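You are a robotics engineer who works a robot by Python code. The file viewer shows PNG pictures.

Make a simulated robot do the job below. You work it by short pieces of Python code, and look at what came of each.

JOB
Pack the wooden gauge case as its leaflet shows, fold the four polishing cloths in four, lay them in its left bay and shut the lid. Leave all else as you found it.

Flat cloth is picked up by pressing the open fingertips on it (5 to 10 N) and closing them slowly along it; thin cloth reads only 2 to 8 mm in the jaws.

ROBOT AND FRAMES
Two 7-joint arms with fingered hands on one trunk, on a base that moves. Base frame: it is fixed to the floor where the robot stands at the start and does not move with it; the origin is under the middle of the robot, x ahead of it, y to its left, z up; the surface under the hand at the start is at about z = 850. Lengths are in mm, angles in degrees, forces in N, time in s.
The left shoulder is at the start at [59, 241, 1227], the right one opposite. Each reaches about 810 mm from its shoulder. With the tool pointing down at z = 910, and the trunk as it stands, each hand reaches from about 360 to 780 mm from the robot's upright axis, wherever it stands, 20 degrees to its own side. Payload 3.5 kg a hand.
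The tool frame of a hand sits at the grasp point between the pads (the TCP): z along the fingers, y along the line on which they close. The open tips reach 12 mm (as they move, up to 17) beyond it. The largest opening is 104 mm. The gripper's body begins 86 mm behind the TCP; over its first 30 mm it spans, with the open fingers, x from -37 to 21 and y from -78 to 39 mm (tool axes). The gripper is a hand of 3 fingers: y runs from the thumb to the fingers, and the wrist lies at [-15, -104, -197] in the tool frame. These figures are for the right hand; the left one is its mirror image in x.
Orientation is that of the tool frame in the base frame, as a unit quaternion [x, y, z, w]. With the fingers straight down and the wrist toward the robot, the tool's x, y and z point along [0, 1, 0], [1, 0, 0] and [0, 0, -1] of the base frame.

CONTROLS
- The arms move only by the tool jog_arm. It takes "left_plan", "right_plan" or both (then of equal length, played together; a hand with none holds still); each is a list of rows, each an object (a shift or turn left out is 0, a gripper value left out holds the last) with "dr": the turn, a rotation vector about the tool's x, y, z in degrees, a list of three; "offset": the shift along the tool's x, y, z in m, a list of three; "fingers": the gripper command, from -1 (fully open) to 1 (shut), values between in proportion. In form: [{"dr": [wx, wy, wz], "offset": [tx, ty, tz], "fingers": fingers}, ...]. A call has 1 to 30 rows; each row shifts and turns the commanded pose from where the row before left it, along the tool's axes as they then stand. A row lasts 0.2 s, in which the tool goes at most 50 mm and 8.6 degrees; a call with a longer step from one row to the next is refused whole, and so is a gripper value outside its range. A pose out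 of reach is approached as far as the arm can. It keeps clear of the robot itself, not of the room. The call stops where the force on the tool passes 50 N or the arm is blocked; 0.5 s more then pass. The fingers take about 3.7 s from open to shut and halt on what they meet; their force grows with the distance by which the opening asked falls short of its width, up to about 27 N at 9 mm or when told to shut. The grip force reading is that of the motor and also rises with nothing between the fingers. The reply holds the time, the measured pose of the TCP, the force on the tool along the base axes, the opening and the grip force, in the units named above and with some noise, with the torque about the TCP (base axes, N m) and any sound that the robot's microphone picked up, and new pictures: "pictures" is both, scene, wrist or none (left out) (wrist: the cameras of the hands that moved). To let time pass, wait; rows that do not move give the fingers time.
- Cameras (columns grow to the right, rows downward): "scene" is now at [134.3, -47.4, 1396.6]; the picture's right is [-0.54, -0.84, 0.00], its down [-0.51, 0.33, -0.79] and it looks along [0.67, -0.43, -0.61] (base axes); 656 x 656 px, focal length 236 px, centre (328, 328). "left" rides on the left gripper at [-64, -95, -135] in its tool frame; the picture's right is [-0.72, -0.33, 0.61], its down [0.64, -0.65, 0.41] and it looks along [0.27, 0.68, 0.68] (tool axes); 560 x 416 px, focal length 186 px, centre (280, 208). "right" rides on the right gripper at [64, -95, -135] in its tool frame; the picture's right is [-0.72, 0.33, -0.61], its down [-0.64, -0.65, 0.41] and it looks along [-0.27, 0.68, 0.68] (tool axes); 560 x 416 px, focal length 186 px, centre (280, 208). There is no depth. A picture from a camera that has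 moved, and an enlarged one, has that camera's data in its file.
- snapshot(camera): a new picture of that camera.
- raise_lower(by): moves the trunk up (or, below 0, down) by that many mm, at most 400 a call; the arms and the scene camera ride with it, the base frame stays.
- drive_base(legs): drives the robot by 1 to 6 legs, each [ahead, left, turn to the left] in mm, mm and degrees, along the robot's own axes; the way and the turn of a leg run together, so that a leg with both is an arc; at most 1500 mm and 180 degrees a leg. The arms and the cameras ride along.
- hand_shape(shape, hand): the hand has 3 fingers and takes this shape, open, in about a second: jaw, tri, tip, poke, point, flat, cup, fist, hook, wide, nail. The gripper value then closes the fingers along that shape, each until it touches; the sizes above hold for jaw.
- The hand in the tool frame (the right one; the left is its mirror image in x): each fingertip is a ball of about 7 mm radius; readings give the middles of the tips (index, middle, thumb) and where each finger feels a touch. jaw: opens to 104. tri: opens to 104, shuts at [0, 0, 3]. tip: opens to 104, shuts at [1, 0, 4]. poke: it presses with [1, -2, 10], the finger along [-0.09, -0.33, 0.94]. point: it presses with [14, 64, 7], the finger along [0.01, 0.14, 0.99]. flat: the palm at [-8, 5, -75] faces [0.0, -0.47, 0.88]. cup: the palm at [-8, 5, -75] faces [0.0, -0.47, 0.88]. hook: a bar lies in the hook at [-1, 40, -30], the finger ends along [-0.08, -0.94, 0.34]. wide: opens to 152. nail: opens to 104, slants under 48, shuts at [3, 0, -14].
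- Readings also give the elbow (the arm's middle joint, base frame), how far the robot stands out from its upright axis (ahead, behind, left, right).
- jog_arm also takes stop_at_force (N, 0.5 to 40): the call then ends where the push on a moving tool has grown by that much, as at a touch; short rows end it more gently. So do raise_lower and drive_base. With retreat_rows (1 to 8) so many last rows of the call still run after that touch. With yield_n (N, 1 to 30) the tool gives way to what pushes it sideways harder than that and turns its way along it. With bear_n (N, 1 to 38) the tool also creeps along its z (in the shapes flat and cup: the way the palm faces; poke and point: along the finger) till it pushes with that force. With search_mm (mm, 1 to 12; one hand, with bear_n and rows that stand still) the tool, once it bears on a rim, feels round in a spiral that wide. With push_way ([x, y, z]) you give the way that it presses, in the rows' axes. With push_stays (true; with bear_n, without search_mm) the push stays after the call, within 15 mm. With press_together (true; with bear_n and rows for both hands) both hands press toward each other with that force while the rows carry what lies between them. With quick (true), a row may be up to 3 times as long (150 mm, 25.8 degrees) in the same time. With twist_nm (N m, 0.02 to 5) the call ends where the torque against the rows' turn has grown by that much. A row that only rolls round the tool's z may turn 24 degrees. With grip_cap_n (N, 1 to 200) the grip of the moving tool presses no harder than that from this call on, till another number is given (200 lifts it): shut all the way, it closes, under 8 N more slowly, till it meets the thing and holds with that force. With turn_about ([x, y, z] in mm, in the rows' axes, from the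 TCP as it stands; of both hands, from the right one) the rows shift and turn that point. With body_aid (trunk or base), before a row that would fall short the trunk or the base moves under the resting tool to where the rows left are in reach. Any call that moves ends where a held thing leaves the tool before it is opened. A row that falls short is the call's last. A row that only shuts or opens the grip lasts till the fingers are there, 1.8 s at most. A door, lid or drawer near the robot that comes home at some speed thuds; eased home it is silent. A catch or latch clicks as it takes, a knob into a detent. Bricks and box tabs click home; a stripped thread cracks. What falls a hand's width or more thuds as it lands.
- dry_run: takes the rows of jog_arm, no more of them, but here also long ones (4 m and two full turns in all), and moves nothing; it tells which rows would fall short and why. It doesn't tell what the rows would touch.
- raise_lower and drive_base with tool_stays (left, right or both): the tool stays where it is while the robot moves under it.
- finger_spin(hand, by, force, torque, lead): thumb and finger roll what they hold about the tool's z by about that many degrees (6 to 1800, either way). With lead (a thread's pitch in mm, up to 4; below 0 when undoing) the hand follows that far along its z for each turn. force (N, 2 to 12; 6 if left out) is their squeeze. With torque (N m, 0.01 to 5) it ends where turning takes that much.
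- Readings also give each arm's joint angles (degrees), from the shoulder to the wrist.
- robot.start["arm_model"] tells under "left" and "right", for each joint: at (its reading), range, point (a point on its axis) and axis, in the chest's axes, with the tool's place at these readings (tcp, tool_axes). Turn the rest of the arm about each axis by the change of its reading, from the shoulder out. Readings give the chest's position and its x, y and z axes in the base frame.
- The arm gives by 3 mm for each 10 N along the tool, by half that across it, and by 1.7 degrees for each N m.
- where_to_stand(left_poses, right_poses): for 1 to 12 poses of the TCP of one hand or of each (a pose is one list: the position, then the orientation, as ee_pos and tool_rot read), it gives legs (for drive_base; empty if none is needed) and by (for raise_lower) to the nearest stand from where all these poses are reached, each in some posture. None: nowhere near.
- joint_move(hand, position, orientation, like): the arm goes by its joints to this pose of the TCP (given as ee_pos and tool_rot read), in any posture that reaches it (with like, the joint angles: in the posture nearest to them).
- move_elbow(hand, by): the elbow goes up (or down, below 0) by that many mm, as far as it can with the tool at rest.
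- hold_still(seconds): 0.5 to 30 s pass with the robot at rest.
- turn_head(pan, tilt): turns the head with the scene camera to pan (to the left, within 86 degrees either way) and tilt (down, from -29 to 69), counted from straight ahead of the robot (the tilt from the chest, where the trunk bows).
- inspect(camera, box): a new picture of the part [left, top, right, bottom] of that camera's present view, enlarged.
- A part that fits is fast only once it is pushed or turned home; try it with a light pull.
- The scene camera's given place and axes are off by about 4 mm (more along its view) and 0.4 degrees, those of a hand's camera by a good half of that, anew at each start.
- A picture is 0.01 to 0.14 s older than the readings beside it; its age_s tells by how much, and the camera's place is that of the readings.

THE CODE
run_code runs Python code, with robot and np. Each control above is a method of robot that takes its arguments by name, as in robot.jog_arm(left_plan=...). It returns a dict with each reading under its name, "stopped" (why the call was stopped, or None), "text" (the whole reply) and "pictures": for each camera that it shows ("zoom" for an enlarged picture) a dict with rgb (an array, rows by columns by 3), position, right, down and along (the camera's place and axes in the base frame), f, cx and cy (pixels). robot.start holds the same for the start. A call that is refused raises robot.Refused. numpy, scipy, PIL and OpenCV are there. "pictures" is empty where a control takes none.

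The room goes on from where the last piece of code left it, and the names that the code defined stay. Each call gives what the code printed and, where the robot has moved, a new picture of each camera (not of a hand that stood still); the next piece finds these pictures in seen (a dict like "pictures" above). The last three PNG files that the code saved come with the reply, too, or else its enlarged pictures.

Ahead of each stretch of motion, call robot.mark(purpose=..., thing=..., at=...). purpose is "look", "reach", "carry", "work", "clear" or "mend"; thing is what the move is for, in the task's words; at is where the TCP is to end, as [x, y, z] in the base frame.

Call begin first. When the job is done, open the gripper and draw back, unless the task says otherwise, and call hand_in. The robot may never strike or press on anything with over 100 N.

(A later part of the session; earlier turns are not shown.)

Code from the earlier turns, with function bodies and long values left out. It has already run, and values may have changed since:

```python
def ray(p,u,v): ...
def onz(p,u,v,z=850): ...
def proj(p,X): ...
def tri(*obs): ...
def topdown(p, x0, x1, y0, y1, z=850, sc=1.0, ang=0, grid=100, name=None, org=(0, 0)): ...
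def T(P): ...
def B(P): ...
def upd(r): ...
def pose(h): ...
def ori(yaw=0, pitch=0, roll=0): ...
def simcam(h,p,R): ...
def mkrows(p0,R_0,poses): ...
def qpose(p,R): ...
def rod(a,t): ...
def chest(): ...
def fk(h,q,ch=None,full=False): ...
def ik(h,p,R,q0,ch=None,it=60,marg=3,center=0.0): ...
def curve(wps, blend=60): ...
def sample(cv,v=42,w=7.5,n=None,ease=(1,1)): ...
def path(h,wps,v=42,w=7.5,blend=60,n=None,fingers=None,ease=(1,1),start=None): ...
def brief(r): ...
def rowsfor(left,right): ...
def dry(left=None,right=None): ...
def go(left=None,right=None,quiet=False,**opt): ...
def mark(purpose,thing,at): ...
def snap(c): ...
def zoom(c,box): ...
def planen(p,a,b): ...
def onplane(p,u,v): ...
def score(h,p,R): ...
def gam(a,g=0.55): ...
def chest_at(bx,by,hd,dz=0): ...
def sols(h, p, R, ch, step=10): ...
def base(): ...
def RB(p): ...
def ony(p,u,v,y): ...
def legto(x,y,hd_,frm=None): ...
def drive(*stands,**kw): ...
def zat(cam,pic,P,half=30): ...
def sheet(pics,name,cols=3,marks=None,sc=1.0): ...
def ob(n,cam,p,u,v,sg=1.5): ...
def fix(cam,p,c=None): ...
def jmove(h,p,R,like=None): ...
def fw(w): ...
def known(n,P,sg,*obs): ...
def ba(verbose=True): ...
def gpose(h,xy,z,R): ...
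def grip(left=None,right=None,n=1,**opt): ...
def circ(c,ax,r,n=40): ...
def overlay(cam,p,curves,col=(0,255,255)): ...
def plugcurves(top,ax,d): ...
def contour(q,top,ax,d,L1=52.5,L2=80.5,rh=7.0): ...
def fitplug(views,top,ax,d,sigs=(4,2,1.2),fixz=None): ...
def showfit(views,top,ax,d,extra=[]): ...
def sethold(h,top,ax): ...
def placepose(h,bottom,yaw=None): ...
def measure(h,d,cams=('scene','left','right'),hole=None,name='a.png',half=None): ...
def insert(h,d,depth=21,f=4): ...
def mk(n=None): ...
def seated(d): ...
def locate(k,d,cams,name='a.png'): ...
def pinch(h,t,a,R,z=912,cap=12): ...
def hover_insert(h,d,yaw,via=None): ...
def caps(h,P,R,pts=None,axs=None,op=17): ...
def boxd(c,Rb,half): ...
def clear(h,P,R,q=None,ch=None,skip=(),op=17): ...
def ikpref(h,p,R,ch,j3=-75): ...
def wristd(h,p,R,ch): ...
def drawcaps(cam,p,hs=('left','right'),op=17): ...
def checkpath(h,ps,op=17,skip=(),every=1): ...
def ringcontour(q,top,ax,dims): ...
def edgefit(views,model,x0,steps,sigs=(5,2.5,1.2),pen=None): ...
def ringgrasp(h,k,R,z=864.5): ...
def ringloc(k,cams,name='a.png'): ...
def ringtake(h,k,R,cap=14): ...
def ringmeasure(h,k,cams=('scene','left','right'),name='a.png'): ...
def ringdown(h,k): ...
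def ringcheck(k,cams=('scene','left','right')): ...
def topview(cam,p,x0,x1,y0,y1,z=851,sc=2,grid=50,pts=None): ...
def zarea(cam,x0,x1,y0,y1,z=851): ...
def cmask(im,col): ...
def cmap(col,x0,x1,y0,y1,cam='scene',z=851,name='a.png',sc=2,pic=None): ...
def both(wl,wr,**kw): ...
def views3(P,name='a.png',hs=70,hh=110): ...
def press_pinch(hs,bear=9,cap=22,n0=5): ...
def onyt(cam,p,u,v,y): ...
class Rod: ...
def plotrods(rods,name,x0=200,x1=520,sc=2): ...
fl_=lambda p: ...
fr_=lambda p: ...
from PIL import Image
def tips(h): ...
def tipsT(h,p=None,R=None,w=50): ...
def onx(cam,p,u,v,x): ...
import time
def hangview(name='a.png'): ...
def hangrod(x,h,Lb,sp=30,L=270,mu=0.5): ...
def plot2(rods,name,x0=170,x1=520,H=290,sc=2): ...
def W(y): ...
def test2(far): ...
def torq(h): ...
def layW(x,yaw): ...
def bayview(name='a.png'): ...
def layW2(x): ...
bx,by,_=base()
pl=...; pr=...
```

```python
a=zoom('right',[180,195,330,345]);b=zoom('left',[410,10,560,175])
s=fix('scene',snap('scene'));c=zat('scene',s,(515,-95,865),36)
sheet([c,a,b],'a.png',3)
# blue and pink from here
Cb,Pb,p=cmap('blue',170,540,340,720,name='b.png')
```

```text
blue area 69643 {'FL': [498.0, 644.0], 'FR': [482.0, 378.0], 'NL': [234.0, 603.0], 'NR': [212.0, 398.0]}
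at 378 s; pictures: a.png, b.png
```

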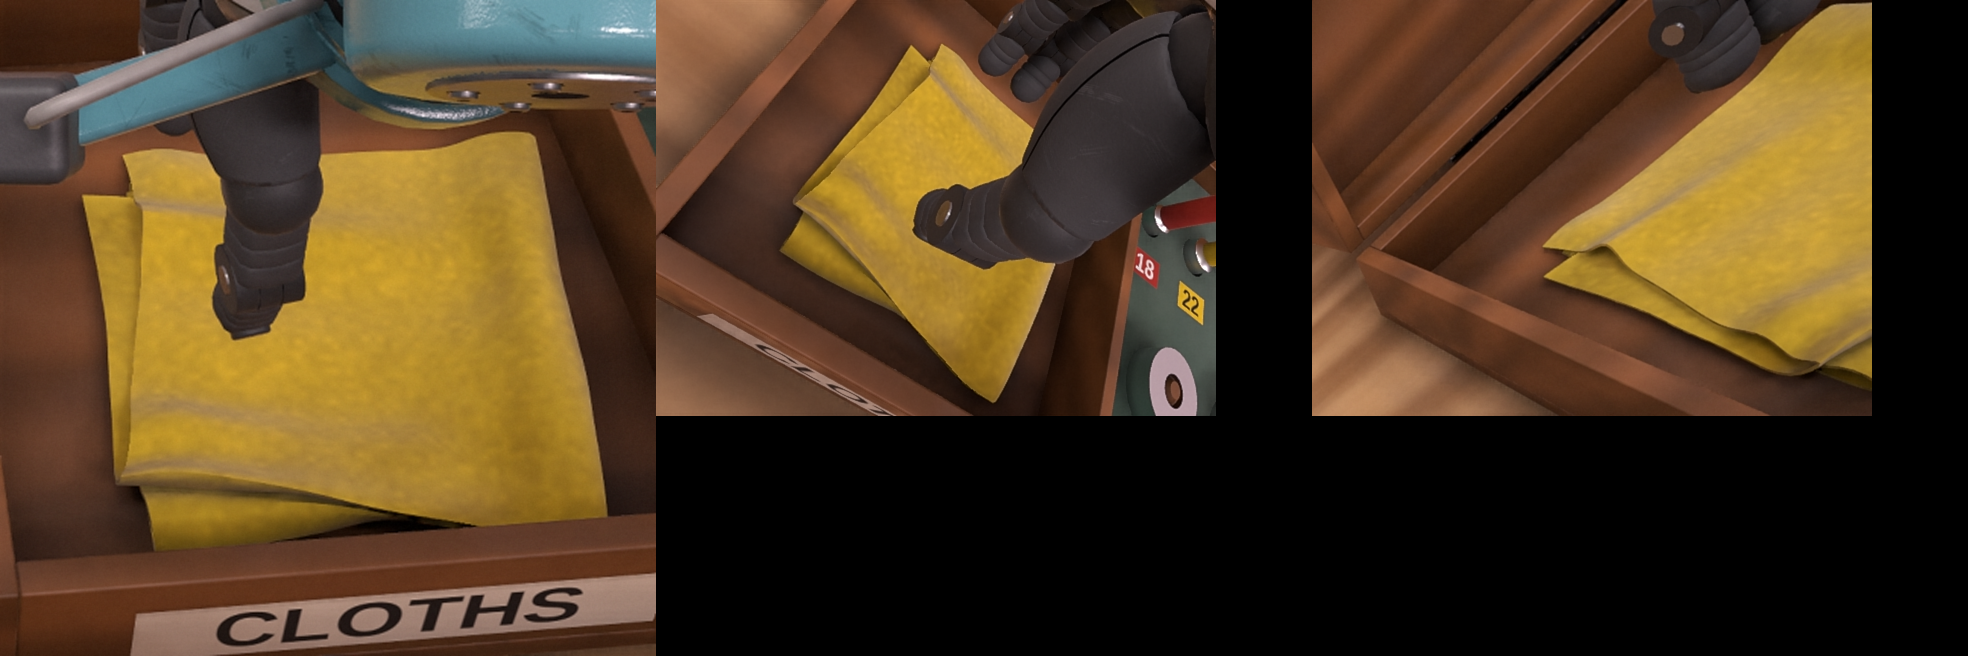

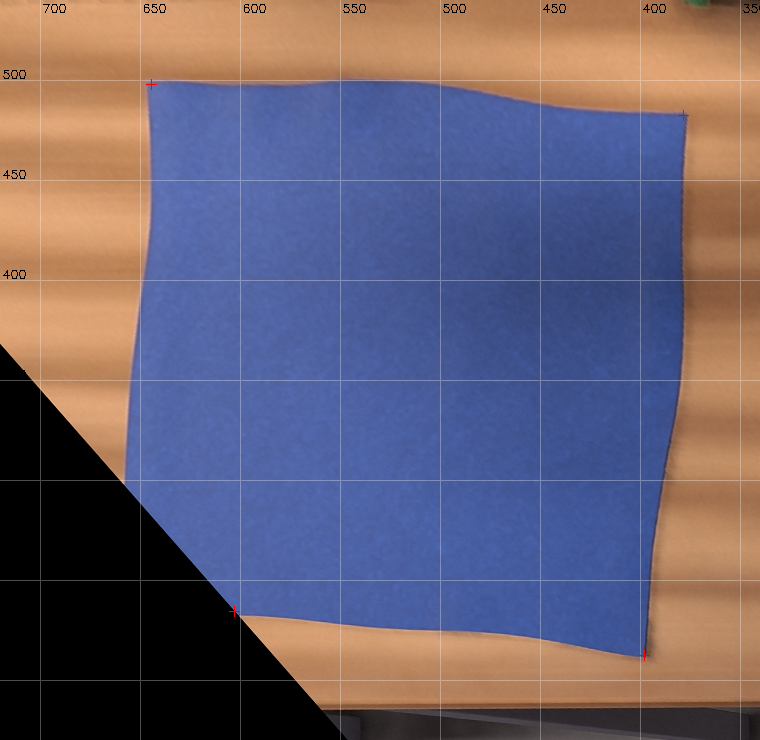

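```python
mark('reach','blue polishing cloth',(355,520,865))
drive((-160,520,0.3))
ims=[topview(h,snap(h),180,540,340,710,851,2,50) for h in('left','right')]
Image.fromarray(np.hstack(ims)).save('b.png')
Cb,Pb,p=cmap('blue',180,540,340,710,name='c.png')
```

```text
t=381.1 stopped=None
L p=[345.1 633.5 964.3] ori=[-0.6  0.3 -0.4] F=[ 0.1  0.7 -0.7] w=49.8 gf=0.1 jaw q=[95, 35, -102, 114, 46, -74, 88]
R p=[342.7 400.6 964. ] ori=[ 0.   0.3 -0.4] F=[ 0.8 -0.1 -0.1] w=49.4 gf=0.1 jaw q=[87, 38, -93, 116, 43, -80, 84]
base [-159.6  517.6    0.5]
blue area 68138 {'FL': [469.0, 644.0], 'FR': [464.0, 380.0], 'NL': [226.0, 666.0], 'NR': [211.0, 398.0]}
at 381 s; pictures: scene, right, left, b.png, c.png
```

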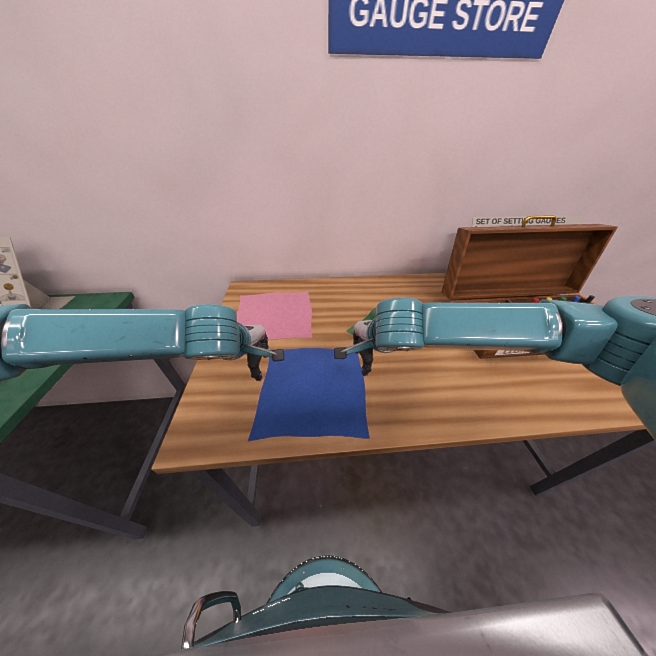

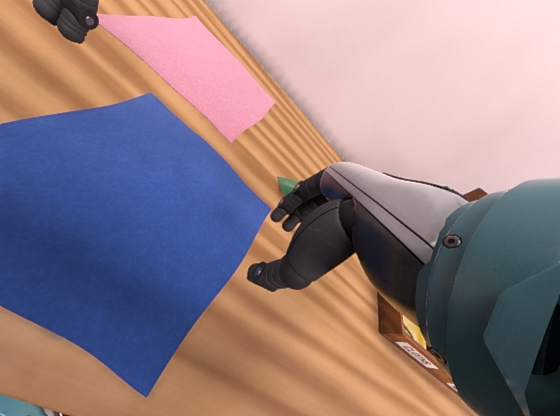

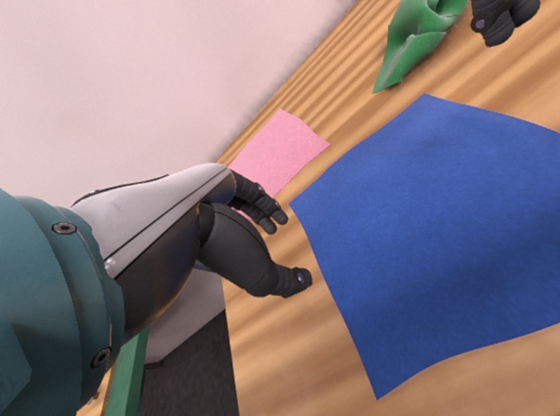

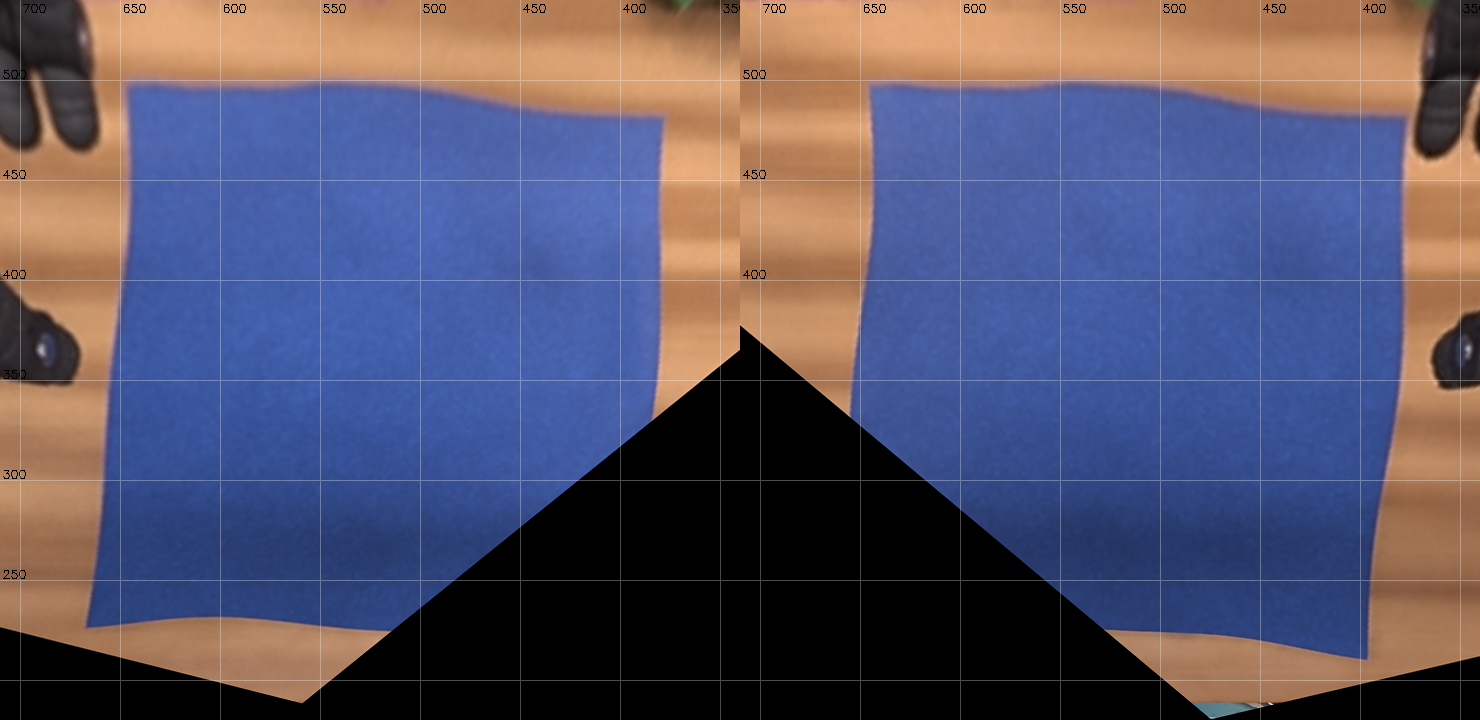

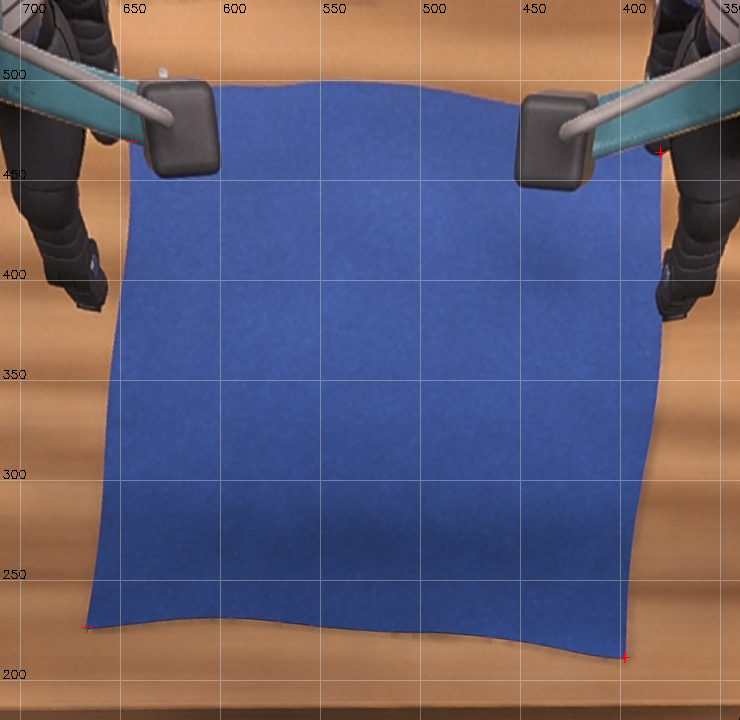

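```python
yaw=-3.5
pl,pr=both([((362.5,633,900),ori(yaw,0.3)),((362.5,633,865),ori(yaw,0.3))],[((348,401.5,900),ori(yaw,-0.3)),((348,401.5,865),ori(yaw,-0.3))],v=24,blend=15)
go(pl,pr,quiet=True)
press_pinch(['left','right'],bear=8,cap=20,n0=4)
ims=[topview(h,snap(h),180,540,340,710,851,2,50) for h in('left','right')]
Image.fromarray(np.hstack(ims)).save('b.png')
Cb,Pb,p=cmap('blue',180,540,340,710,name='c.png')
```

```text
t=386.7 stopped=None
L p=[362.8 632.8 862.8] ori=[-3.5  0.2  0. ] F=[-0.1  0.7  6.9] w=0.0 gf=19.8 jaw q=[84, 31, -107, 101, 34, -62, 88]
R p=[348.2 402.8 863.2] ori=[-3.5  0.   0.3] F=[-1.1 -0.5  9.6] w=0.0 gf=20.2 jaw q=[76, 33, -98, 105, 30, -73, 90]
left_mean force: [-0.18, 0.33, 7.67]
right_mean force: [0.16, -0.42, 7.48]
left joints allow a turn about the tool's z of: [40.0, -130.0]
right joints allow a turn about the tool's z of: [130.0, -50.0]
left [[-7.7, 2.3, 3.9], [10.1, 2.1, 3.8], [-0.9, -10.6, 4.8]]
right [[4.8, 0.5, 4.2], [-11.5, 2.9, 3.8], [-1.2, -12.1, 1.8]]
blue area 47800 {'FL': [468.0, 630.0], 'FR': [449.0, 405.0], 'NL': [257.0, 667.0], 'NR': [235.0, 398.0]}
at 387 s; pictures: scene, right, left, b.png, c.png
```

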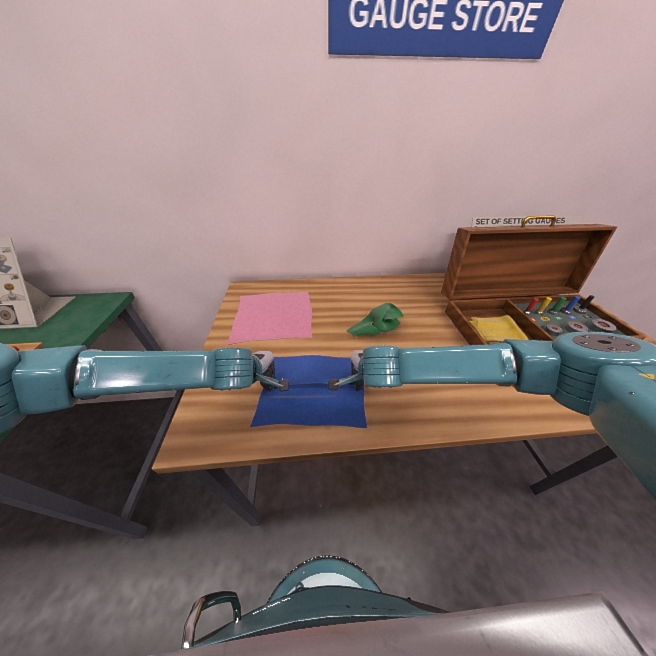

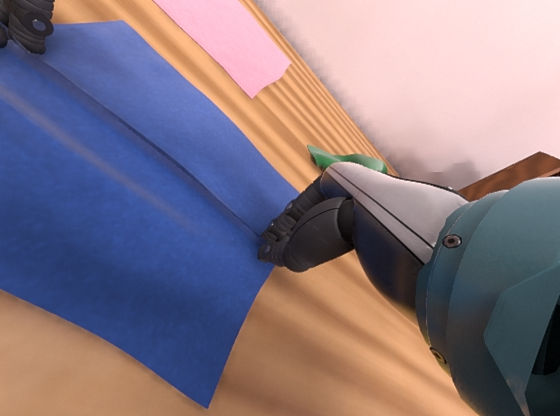

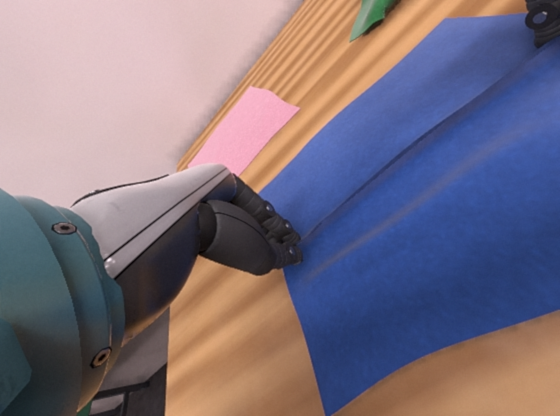

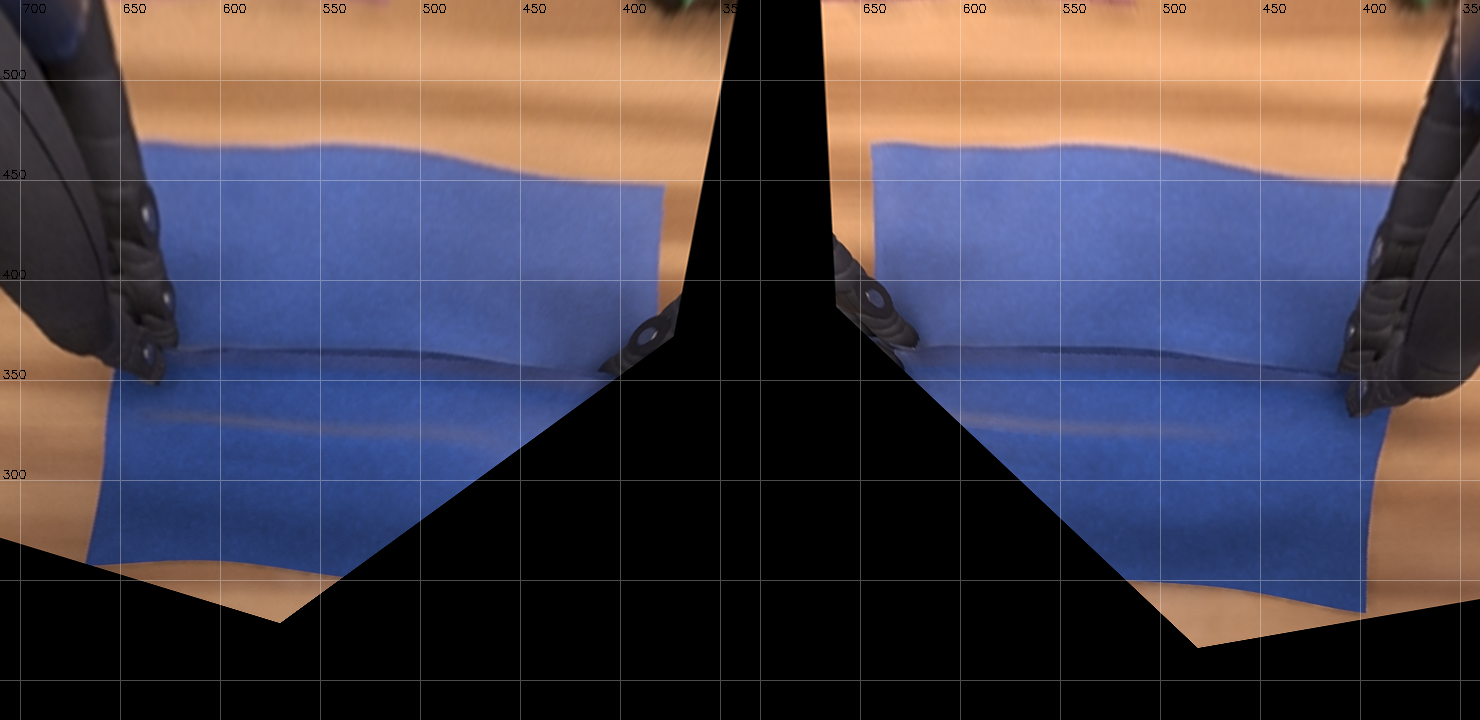

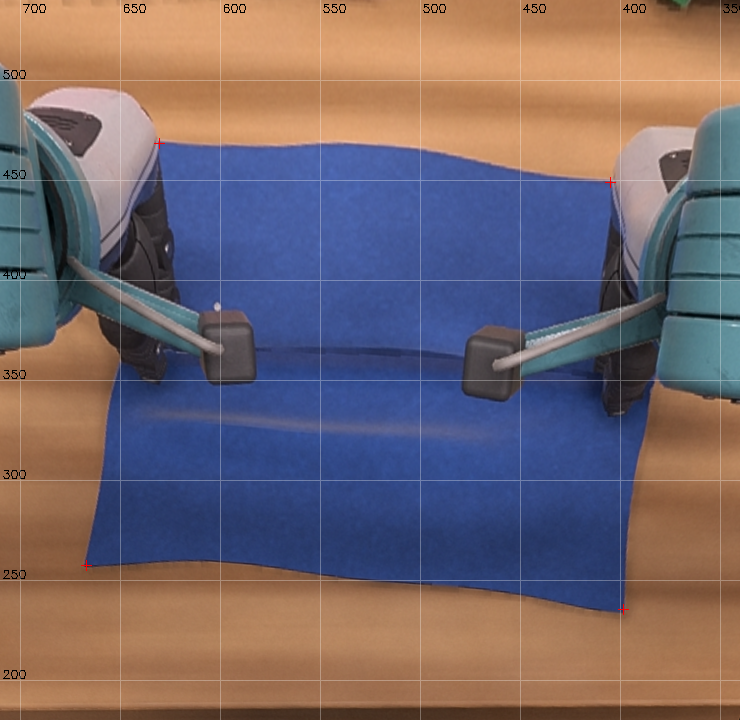

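```python
mark('work','blue polishing cloth',(480,517,1000))
pl,pr=both([((362,632.8,905),None),((375,632.8,995),ori(-2,0)),((420,632.8,1005),ori(0,0)),((480,632.8,1005),ori(0,0))],[((348,402.8,905),None),((367,402.3,995),ori(-2,0)),((420,402.3,1005),ori(0,0)),((480,402.3,1005),ori(0,0))],v=26,blend=25)
go(pl,pr);time.sleep(2)
def cornerviews(name='a.png'):
    s=fix('scene',snap('scene'));L=pose('left')[0];R_=pose('right')[0]
    ps=zat('scene',s,L+[0,8,-65],28);ps2=zat('scene',s,R_+[0,-8,-65],28)
    pl_=zoom('left',[270,225,400,321]);pr_=zoom('right',[160,215,290,311])
    sheet([ps,ps2,pl_,pr_],name,4);return ps,ps2,pl_,pr_
ps,ps2,pl_,pr_=cornerviews();a=hangview('b.png')
```

```text
t=389.5 stopped=None
L p=[ 478.9  632.7 1001.3] ori=[ 0.  -0.2 -0.1] F=[-0.1 -0.7  0.1] w=0.0 gf=20.3 jaw q=[97, 23, -97, 77, 60, -64, 63]
R p=[480.9 400.9 999.3] ori=[-0.1 -0.4 -0.2] F=[0.7 0.5 0.2] w=0.0 gf=20.0 jaw q=[91, 25, -88, 78, 54, -69, 59]
left joints allow a turn about the tool's z of: [80.0, -70.0]
right joints allow a turn about the tool's z of: [70.0, -80.0]
at 391 s; pictures: scene, right, left, b.png
```

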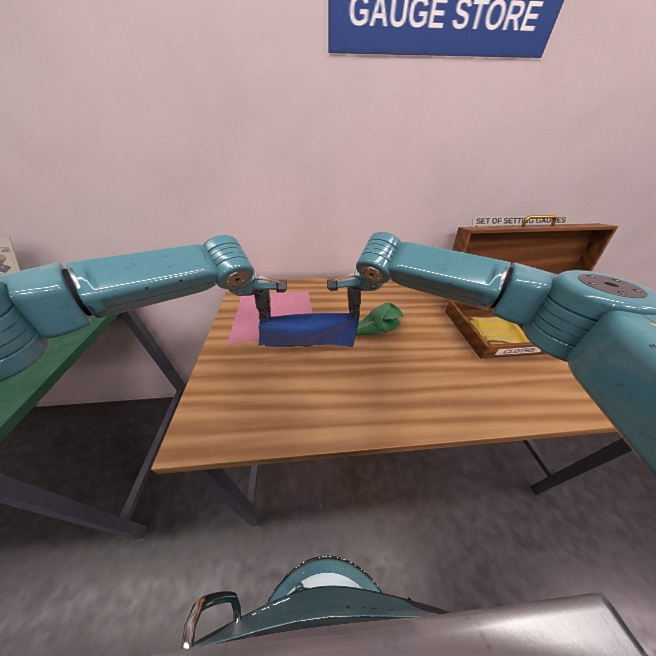

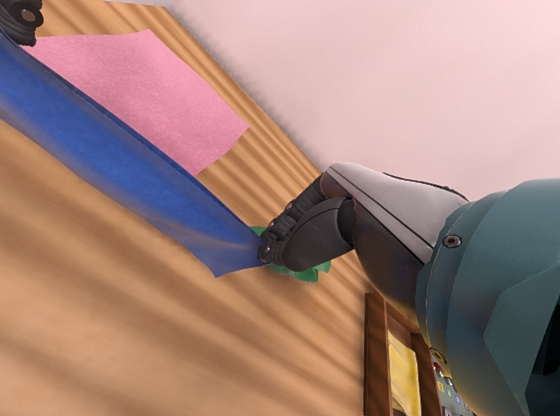

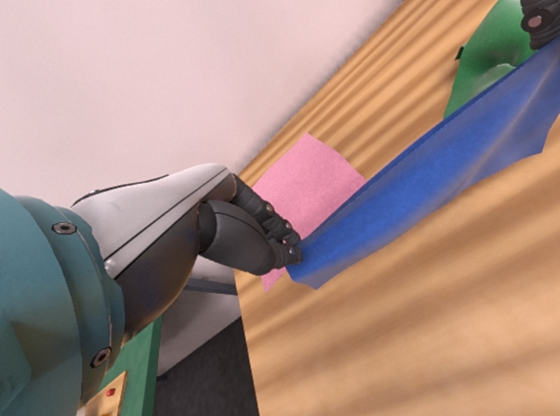

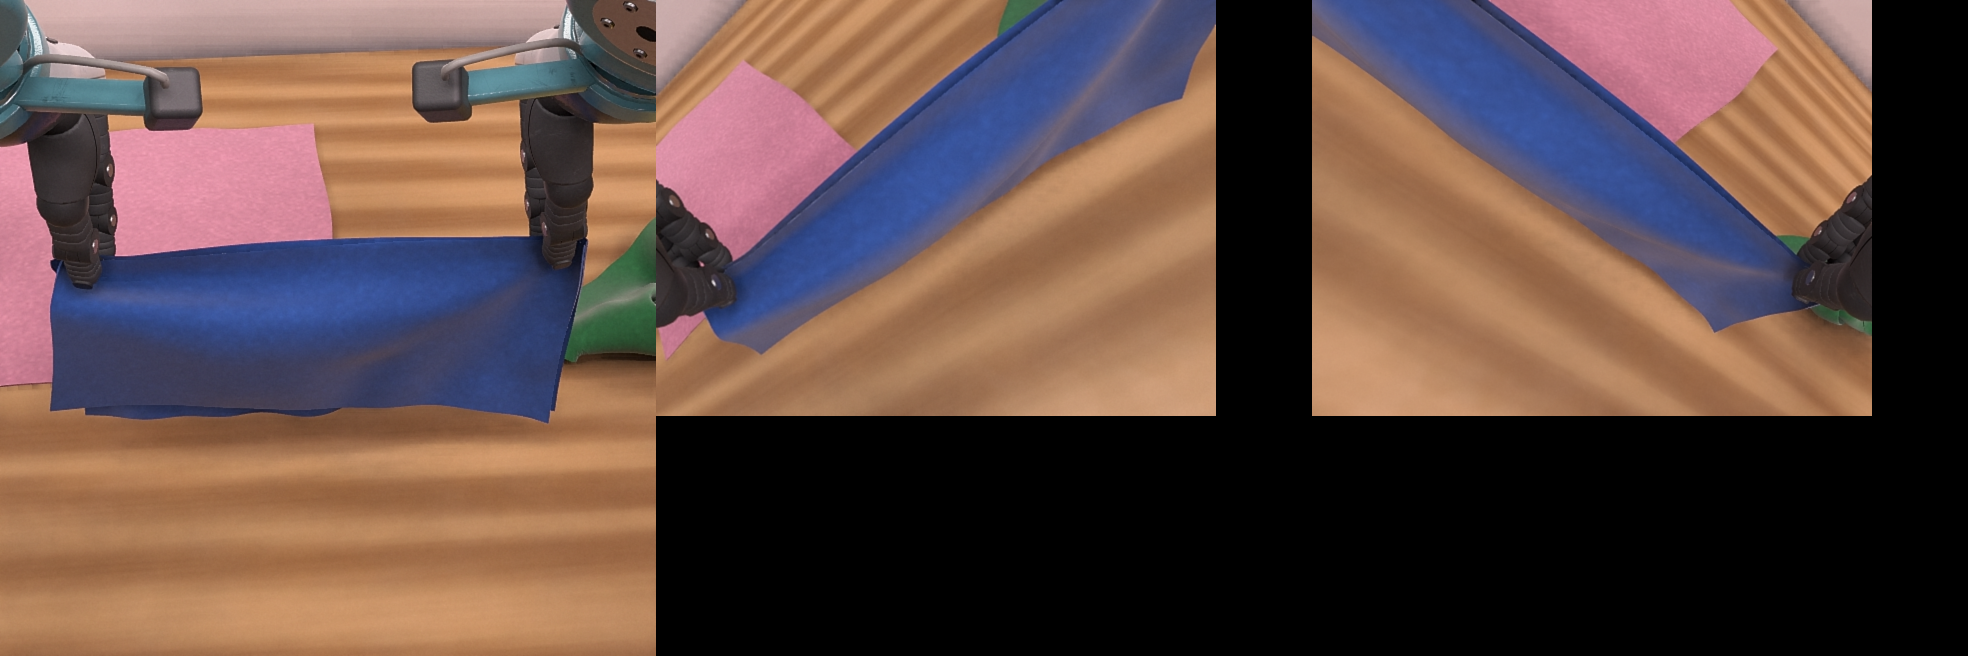

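```python
X1,e=tri((fix('scene',a[0]),51,410),(fix('left',a[1]),762-656,354));X1=T(X1);print('NL',X1,e)
X2,e=tri((fix('scene',a[0]),548,423),(fix('right',a[2]),1715-1312,332));X2=T(X2);print('NR',X2,e)
for x in(465,475,485):print(onx('scene',a[0],85,414,x),onx('scene',a[0],555,410,x))
sheet([ps,ps2,pl_,pr_],'a.png',4)
```

```text
NL [464.7 664.9 906.5] [0.0, 0.0]
NR [463.8 397.3 876. ] [0.4, 0.4]
[465.  647.9 901.8] [465.  394.2 884.8]
[475.  650.8 891.7] [475.  391.7 874.2]
[485.  653.7 881.5] [485.  389.3 863.7]
at 391 s; pictures: none, as the robot has not moved
```

```python
mark('work','blue polishing cloth',(252,517,870))
def W(y): return [((472,y,978),None),((400,y,961),None),((345,y,942),ori(0,3)),((305,y,910),ori(0,7)),((276,y,880),ori(0,10)),((252,y,871),ori(0,12))]
pl,pr=both(W(632.5),W(401.3),v=28,blend=20)
if dry(pl,pr):
    go(pl,pr)
    C,P,p=cmap('blue',190,470,340,710,name='c.png')
    views3((320,517,860),'a.png',hs=90)
```

```text
12 rows: every row is in reach
t=394.0 stopped=None
L p=[252.8 632.8 869.5] ori=[ 0.2 12.4 -0.1] F=[-0.   0.3 -0.2] w=0.0 gf=19.9 jaw q=[77, 34, -115, 129, 7, -89, 110]
R p=[251.9 401.7 871.5] ori=[ 0.2 12.1  0.1] F=[ 1.8  0.5 -0.2] w=0.0 gf=20.1 jaw q=[69, 39, -106, 130, 3, -90, 102]
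left joints allow a turn about the tool's z of: [80.0, -70.0]
right joints allow a turn about the tool's z of: [70.0, -80.0]
blue area 22187 {'FL': [361.0, 649.0], 'FR': [351.0, 382.0], 'NL': [262.0, 621.0], 'NR': [260.0, 411.0]}
at 394 s; pictures: scene, right, left, c.png, a.png
```

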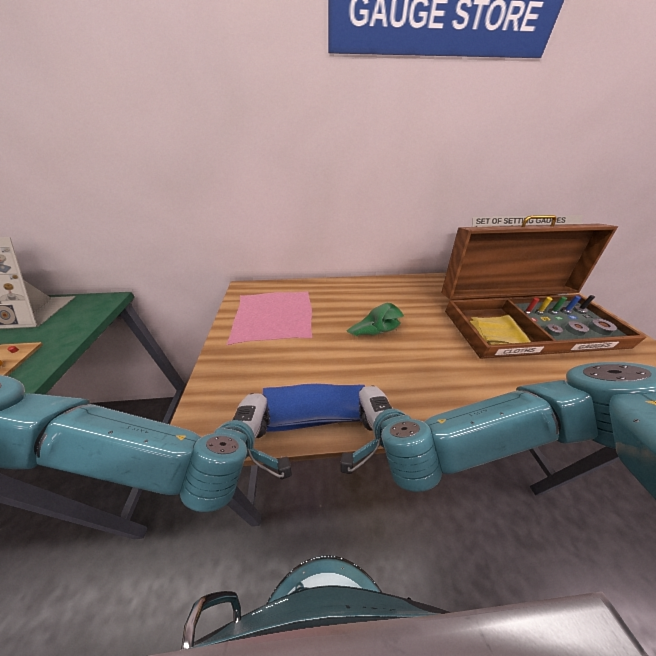

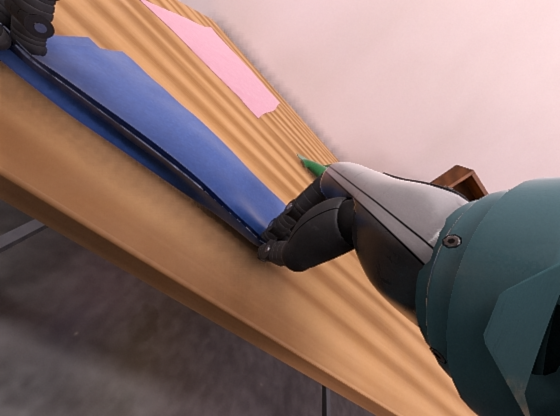

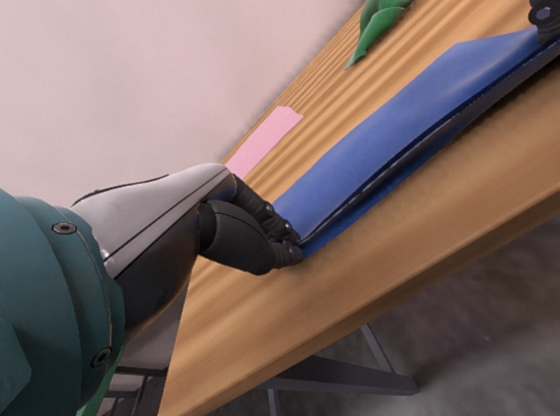

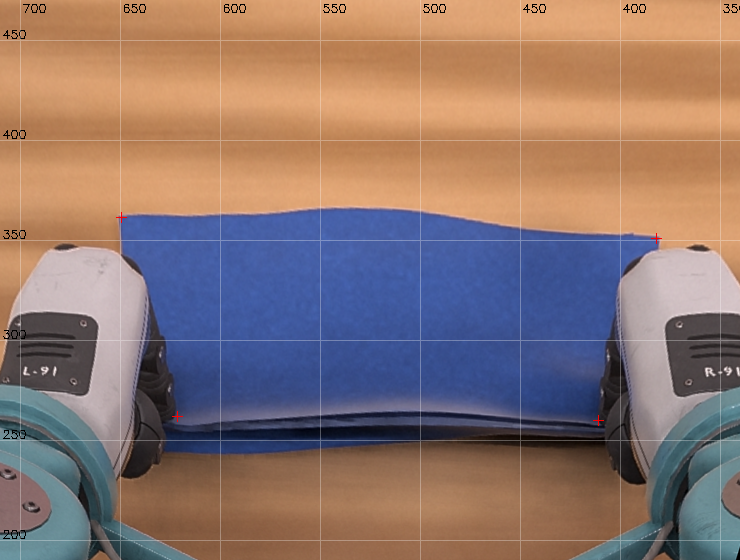

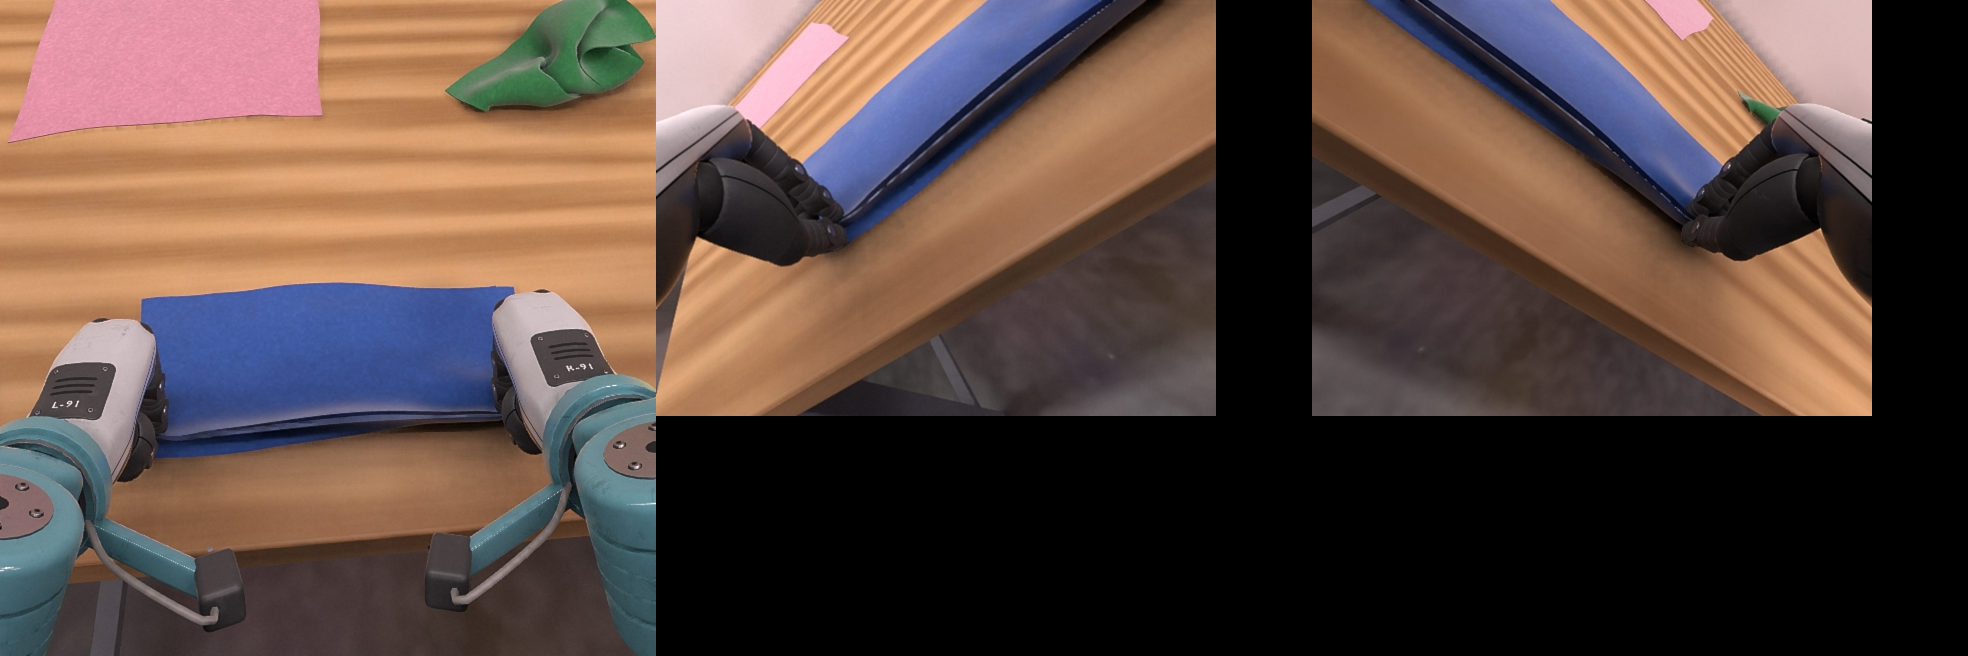

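```python
mark('reach','blue polishing cloth',(300,517,885))
grip(left=fw(20),right=fw(20))
pl,pr=both([((253,633,905),ori(0,8)),((285,640,950),ori(-42,0))],[((253,401,905),ori(0,8)),((320,398,950),ori(42,0))],v=28,blend=20,fl=fw(50),fr=fw(50))
go(pl,pr)
C,P,p=cmap('blue',190,470,340,710,name='c.png')
ims=[topview(h,snap(h),200,420,350,690,853,2,50) for h in('left','right')]
Image.fromarray(np.hstack(ims)).save('b.png')
sheet([zoom('left',[260,200,420,320]),zoom('left',[300,50,460,170]),zoom('right',[90,50,250,170]),zoom('right',[110,215,270,335])],'a.png',2)
```

```text
t=395.1 stopped=None
L p=[253.  633.3 869.5] ori=[ 0.2 12.3 -0.1] F=[-0.1  1.  -0.1] w=20.9 gf=0.0 jaw q=[78, 34, -115, 129, 7, -89, 110]
R p=[251.8 401.7 871.5] ori=[ 0.2 12.1  0.1] F=[ 1.9 -0.3  0. ] w=19.8 gf=0.1 jaw q=[69, 39, -106, 130, 4, -90, 102]
left_mean force: [0.13, 0.59, -0.07]
right_mean force: [1.61, -0.5, -0.01]
left joints allow a turn about the tool's z of: [80.0, -70.0]
right joints allow a turn about the tool's z of: [70.0, -80.0]
t=397.4 stopped=None
L p=[284.9 638.8 949.4] ori=[-42.2  -0.1   0.1] F=[ 0.2  0.7 -0.5] w=48.3 gf=0.1 jaw q=[106, 46, -118, 122, 54, -40, 51]
R p=[320.1 398.2 949.4] ori=[41.9 -0.   0. ] F=[ 0.9  0.  -0.2] w=47.9 gf=0.0 jaw q=[95, 48, -104, 115, 60, -45, 38]
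left joints allow a turn about the tool's z of: [10.0, -130.0]
right joints allow a turn about the tool's z of: [140.0, -180.0]
blue area 32394 {'FL': [361.0, 650.0], 'FR': [352.0, 384.0], 'NL': [245.0, 650.0], 'NR': [235.0, 385.0]}
at 397 s; pictures: scene, right, left, c.png, b.png, a.png
```

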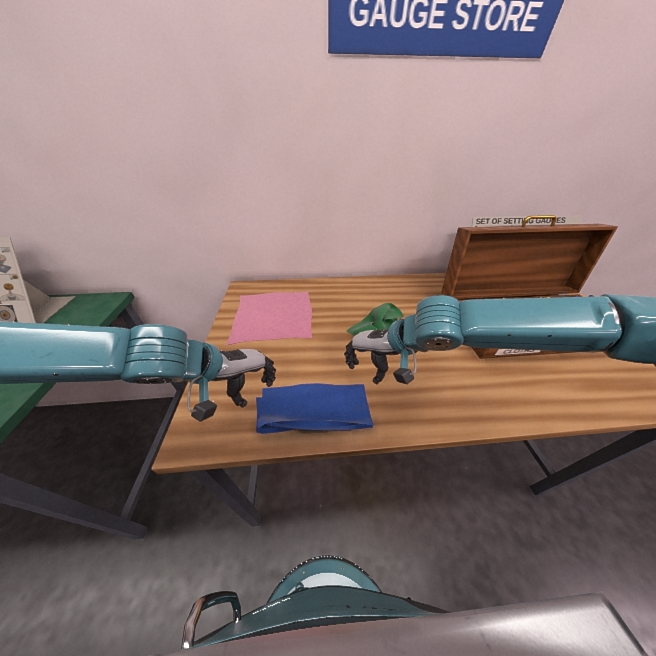

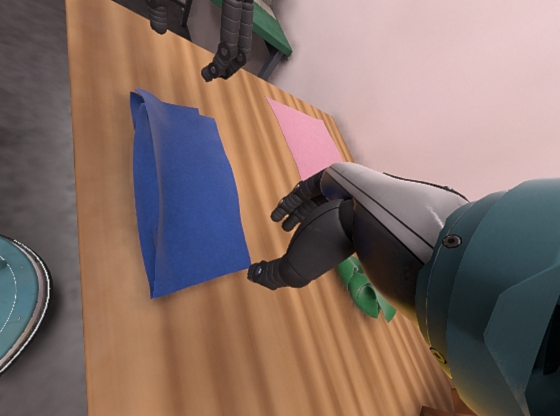

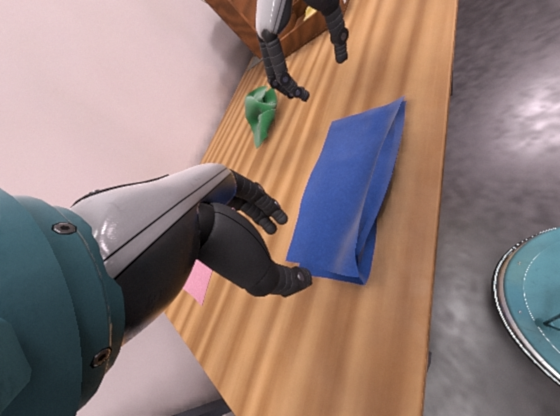

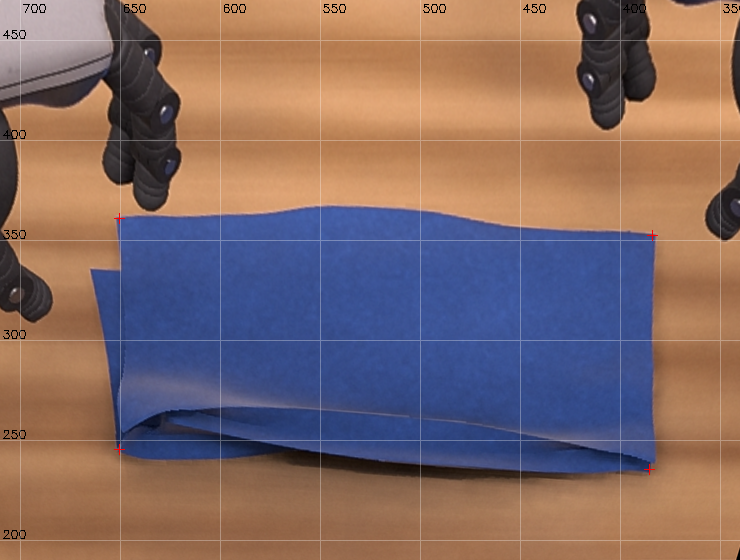

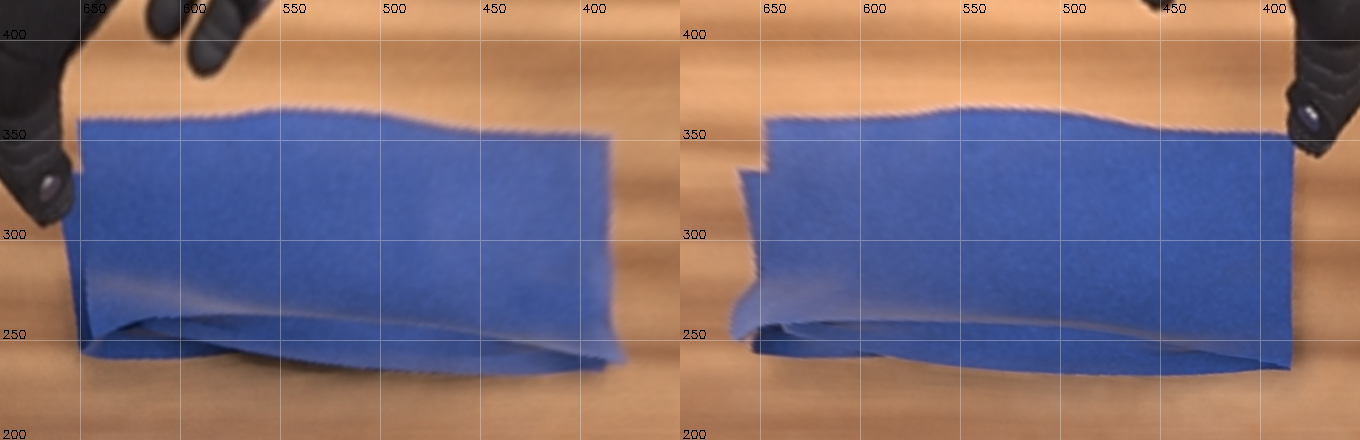

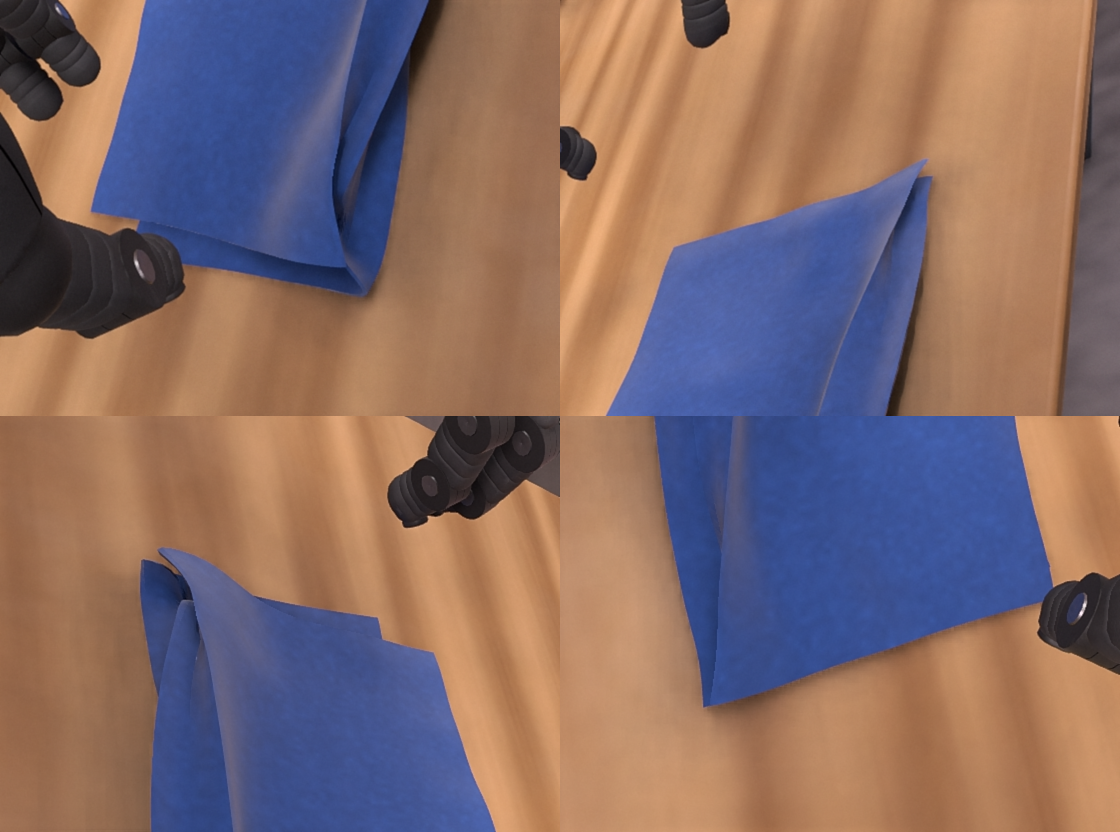

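```python
xn,xf,yn,yf=266,340,518,521
pl,pr=both([((xn+3,yn+45,930),ori(-78,0.4)),((xn,yn,905),ori(-89,0.4)),((xn,yn,867),ori(-89,0.4))],[((xf+3,yf-45,930),ori(80,-0.2)),((xf,yf,905),ori(91,-0.2)),((xf,yf,866),ori(91,-0.2))],v=26,blend=20)
if dry(pl,pr):
    go(pl,pr);views3((300,517,860),'a.png',hs=80)
```

```text
11 rows: every row is in reach
t=400.2 stopped=None
L p=[266.2 518.3 867.1] ori=[-89.2   0.2   0.2] F=[0.4 0.4 0. ] w=48.3 gf=0.0 jaw q=[92, 22, -116, 94, 102, -28, -29]
R p=[339.9 520.6 865.6] ori=[90.7 -0.3  0.2] F=[ 0.9 -0.2  0.3] w=47.9 gf=0.1 jaw q=[81, 18, -98, 72, 108, -46, -49]
left joints allow a turn about the tool's z of: [80.0, 0.0]
right joints allow a turn about the tool's z of: [20.0, -40.0]
at 400 s; pictures: scene, right, left, a.png
```

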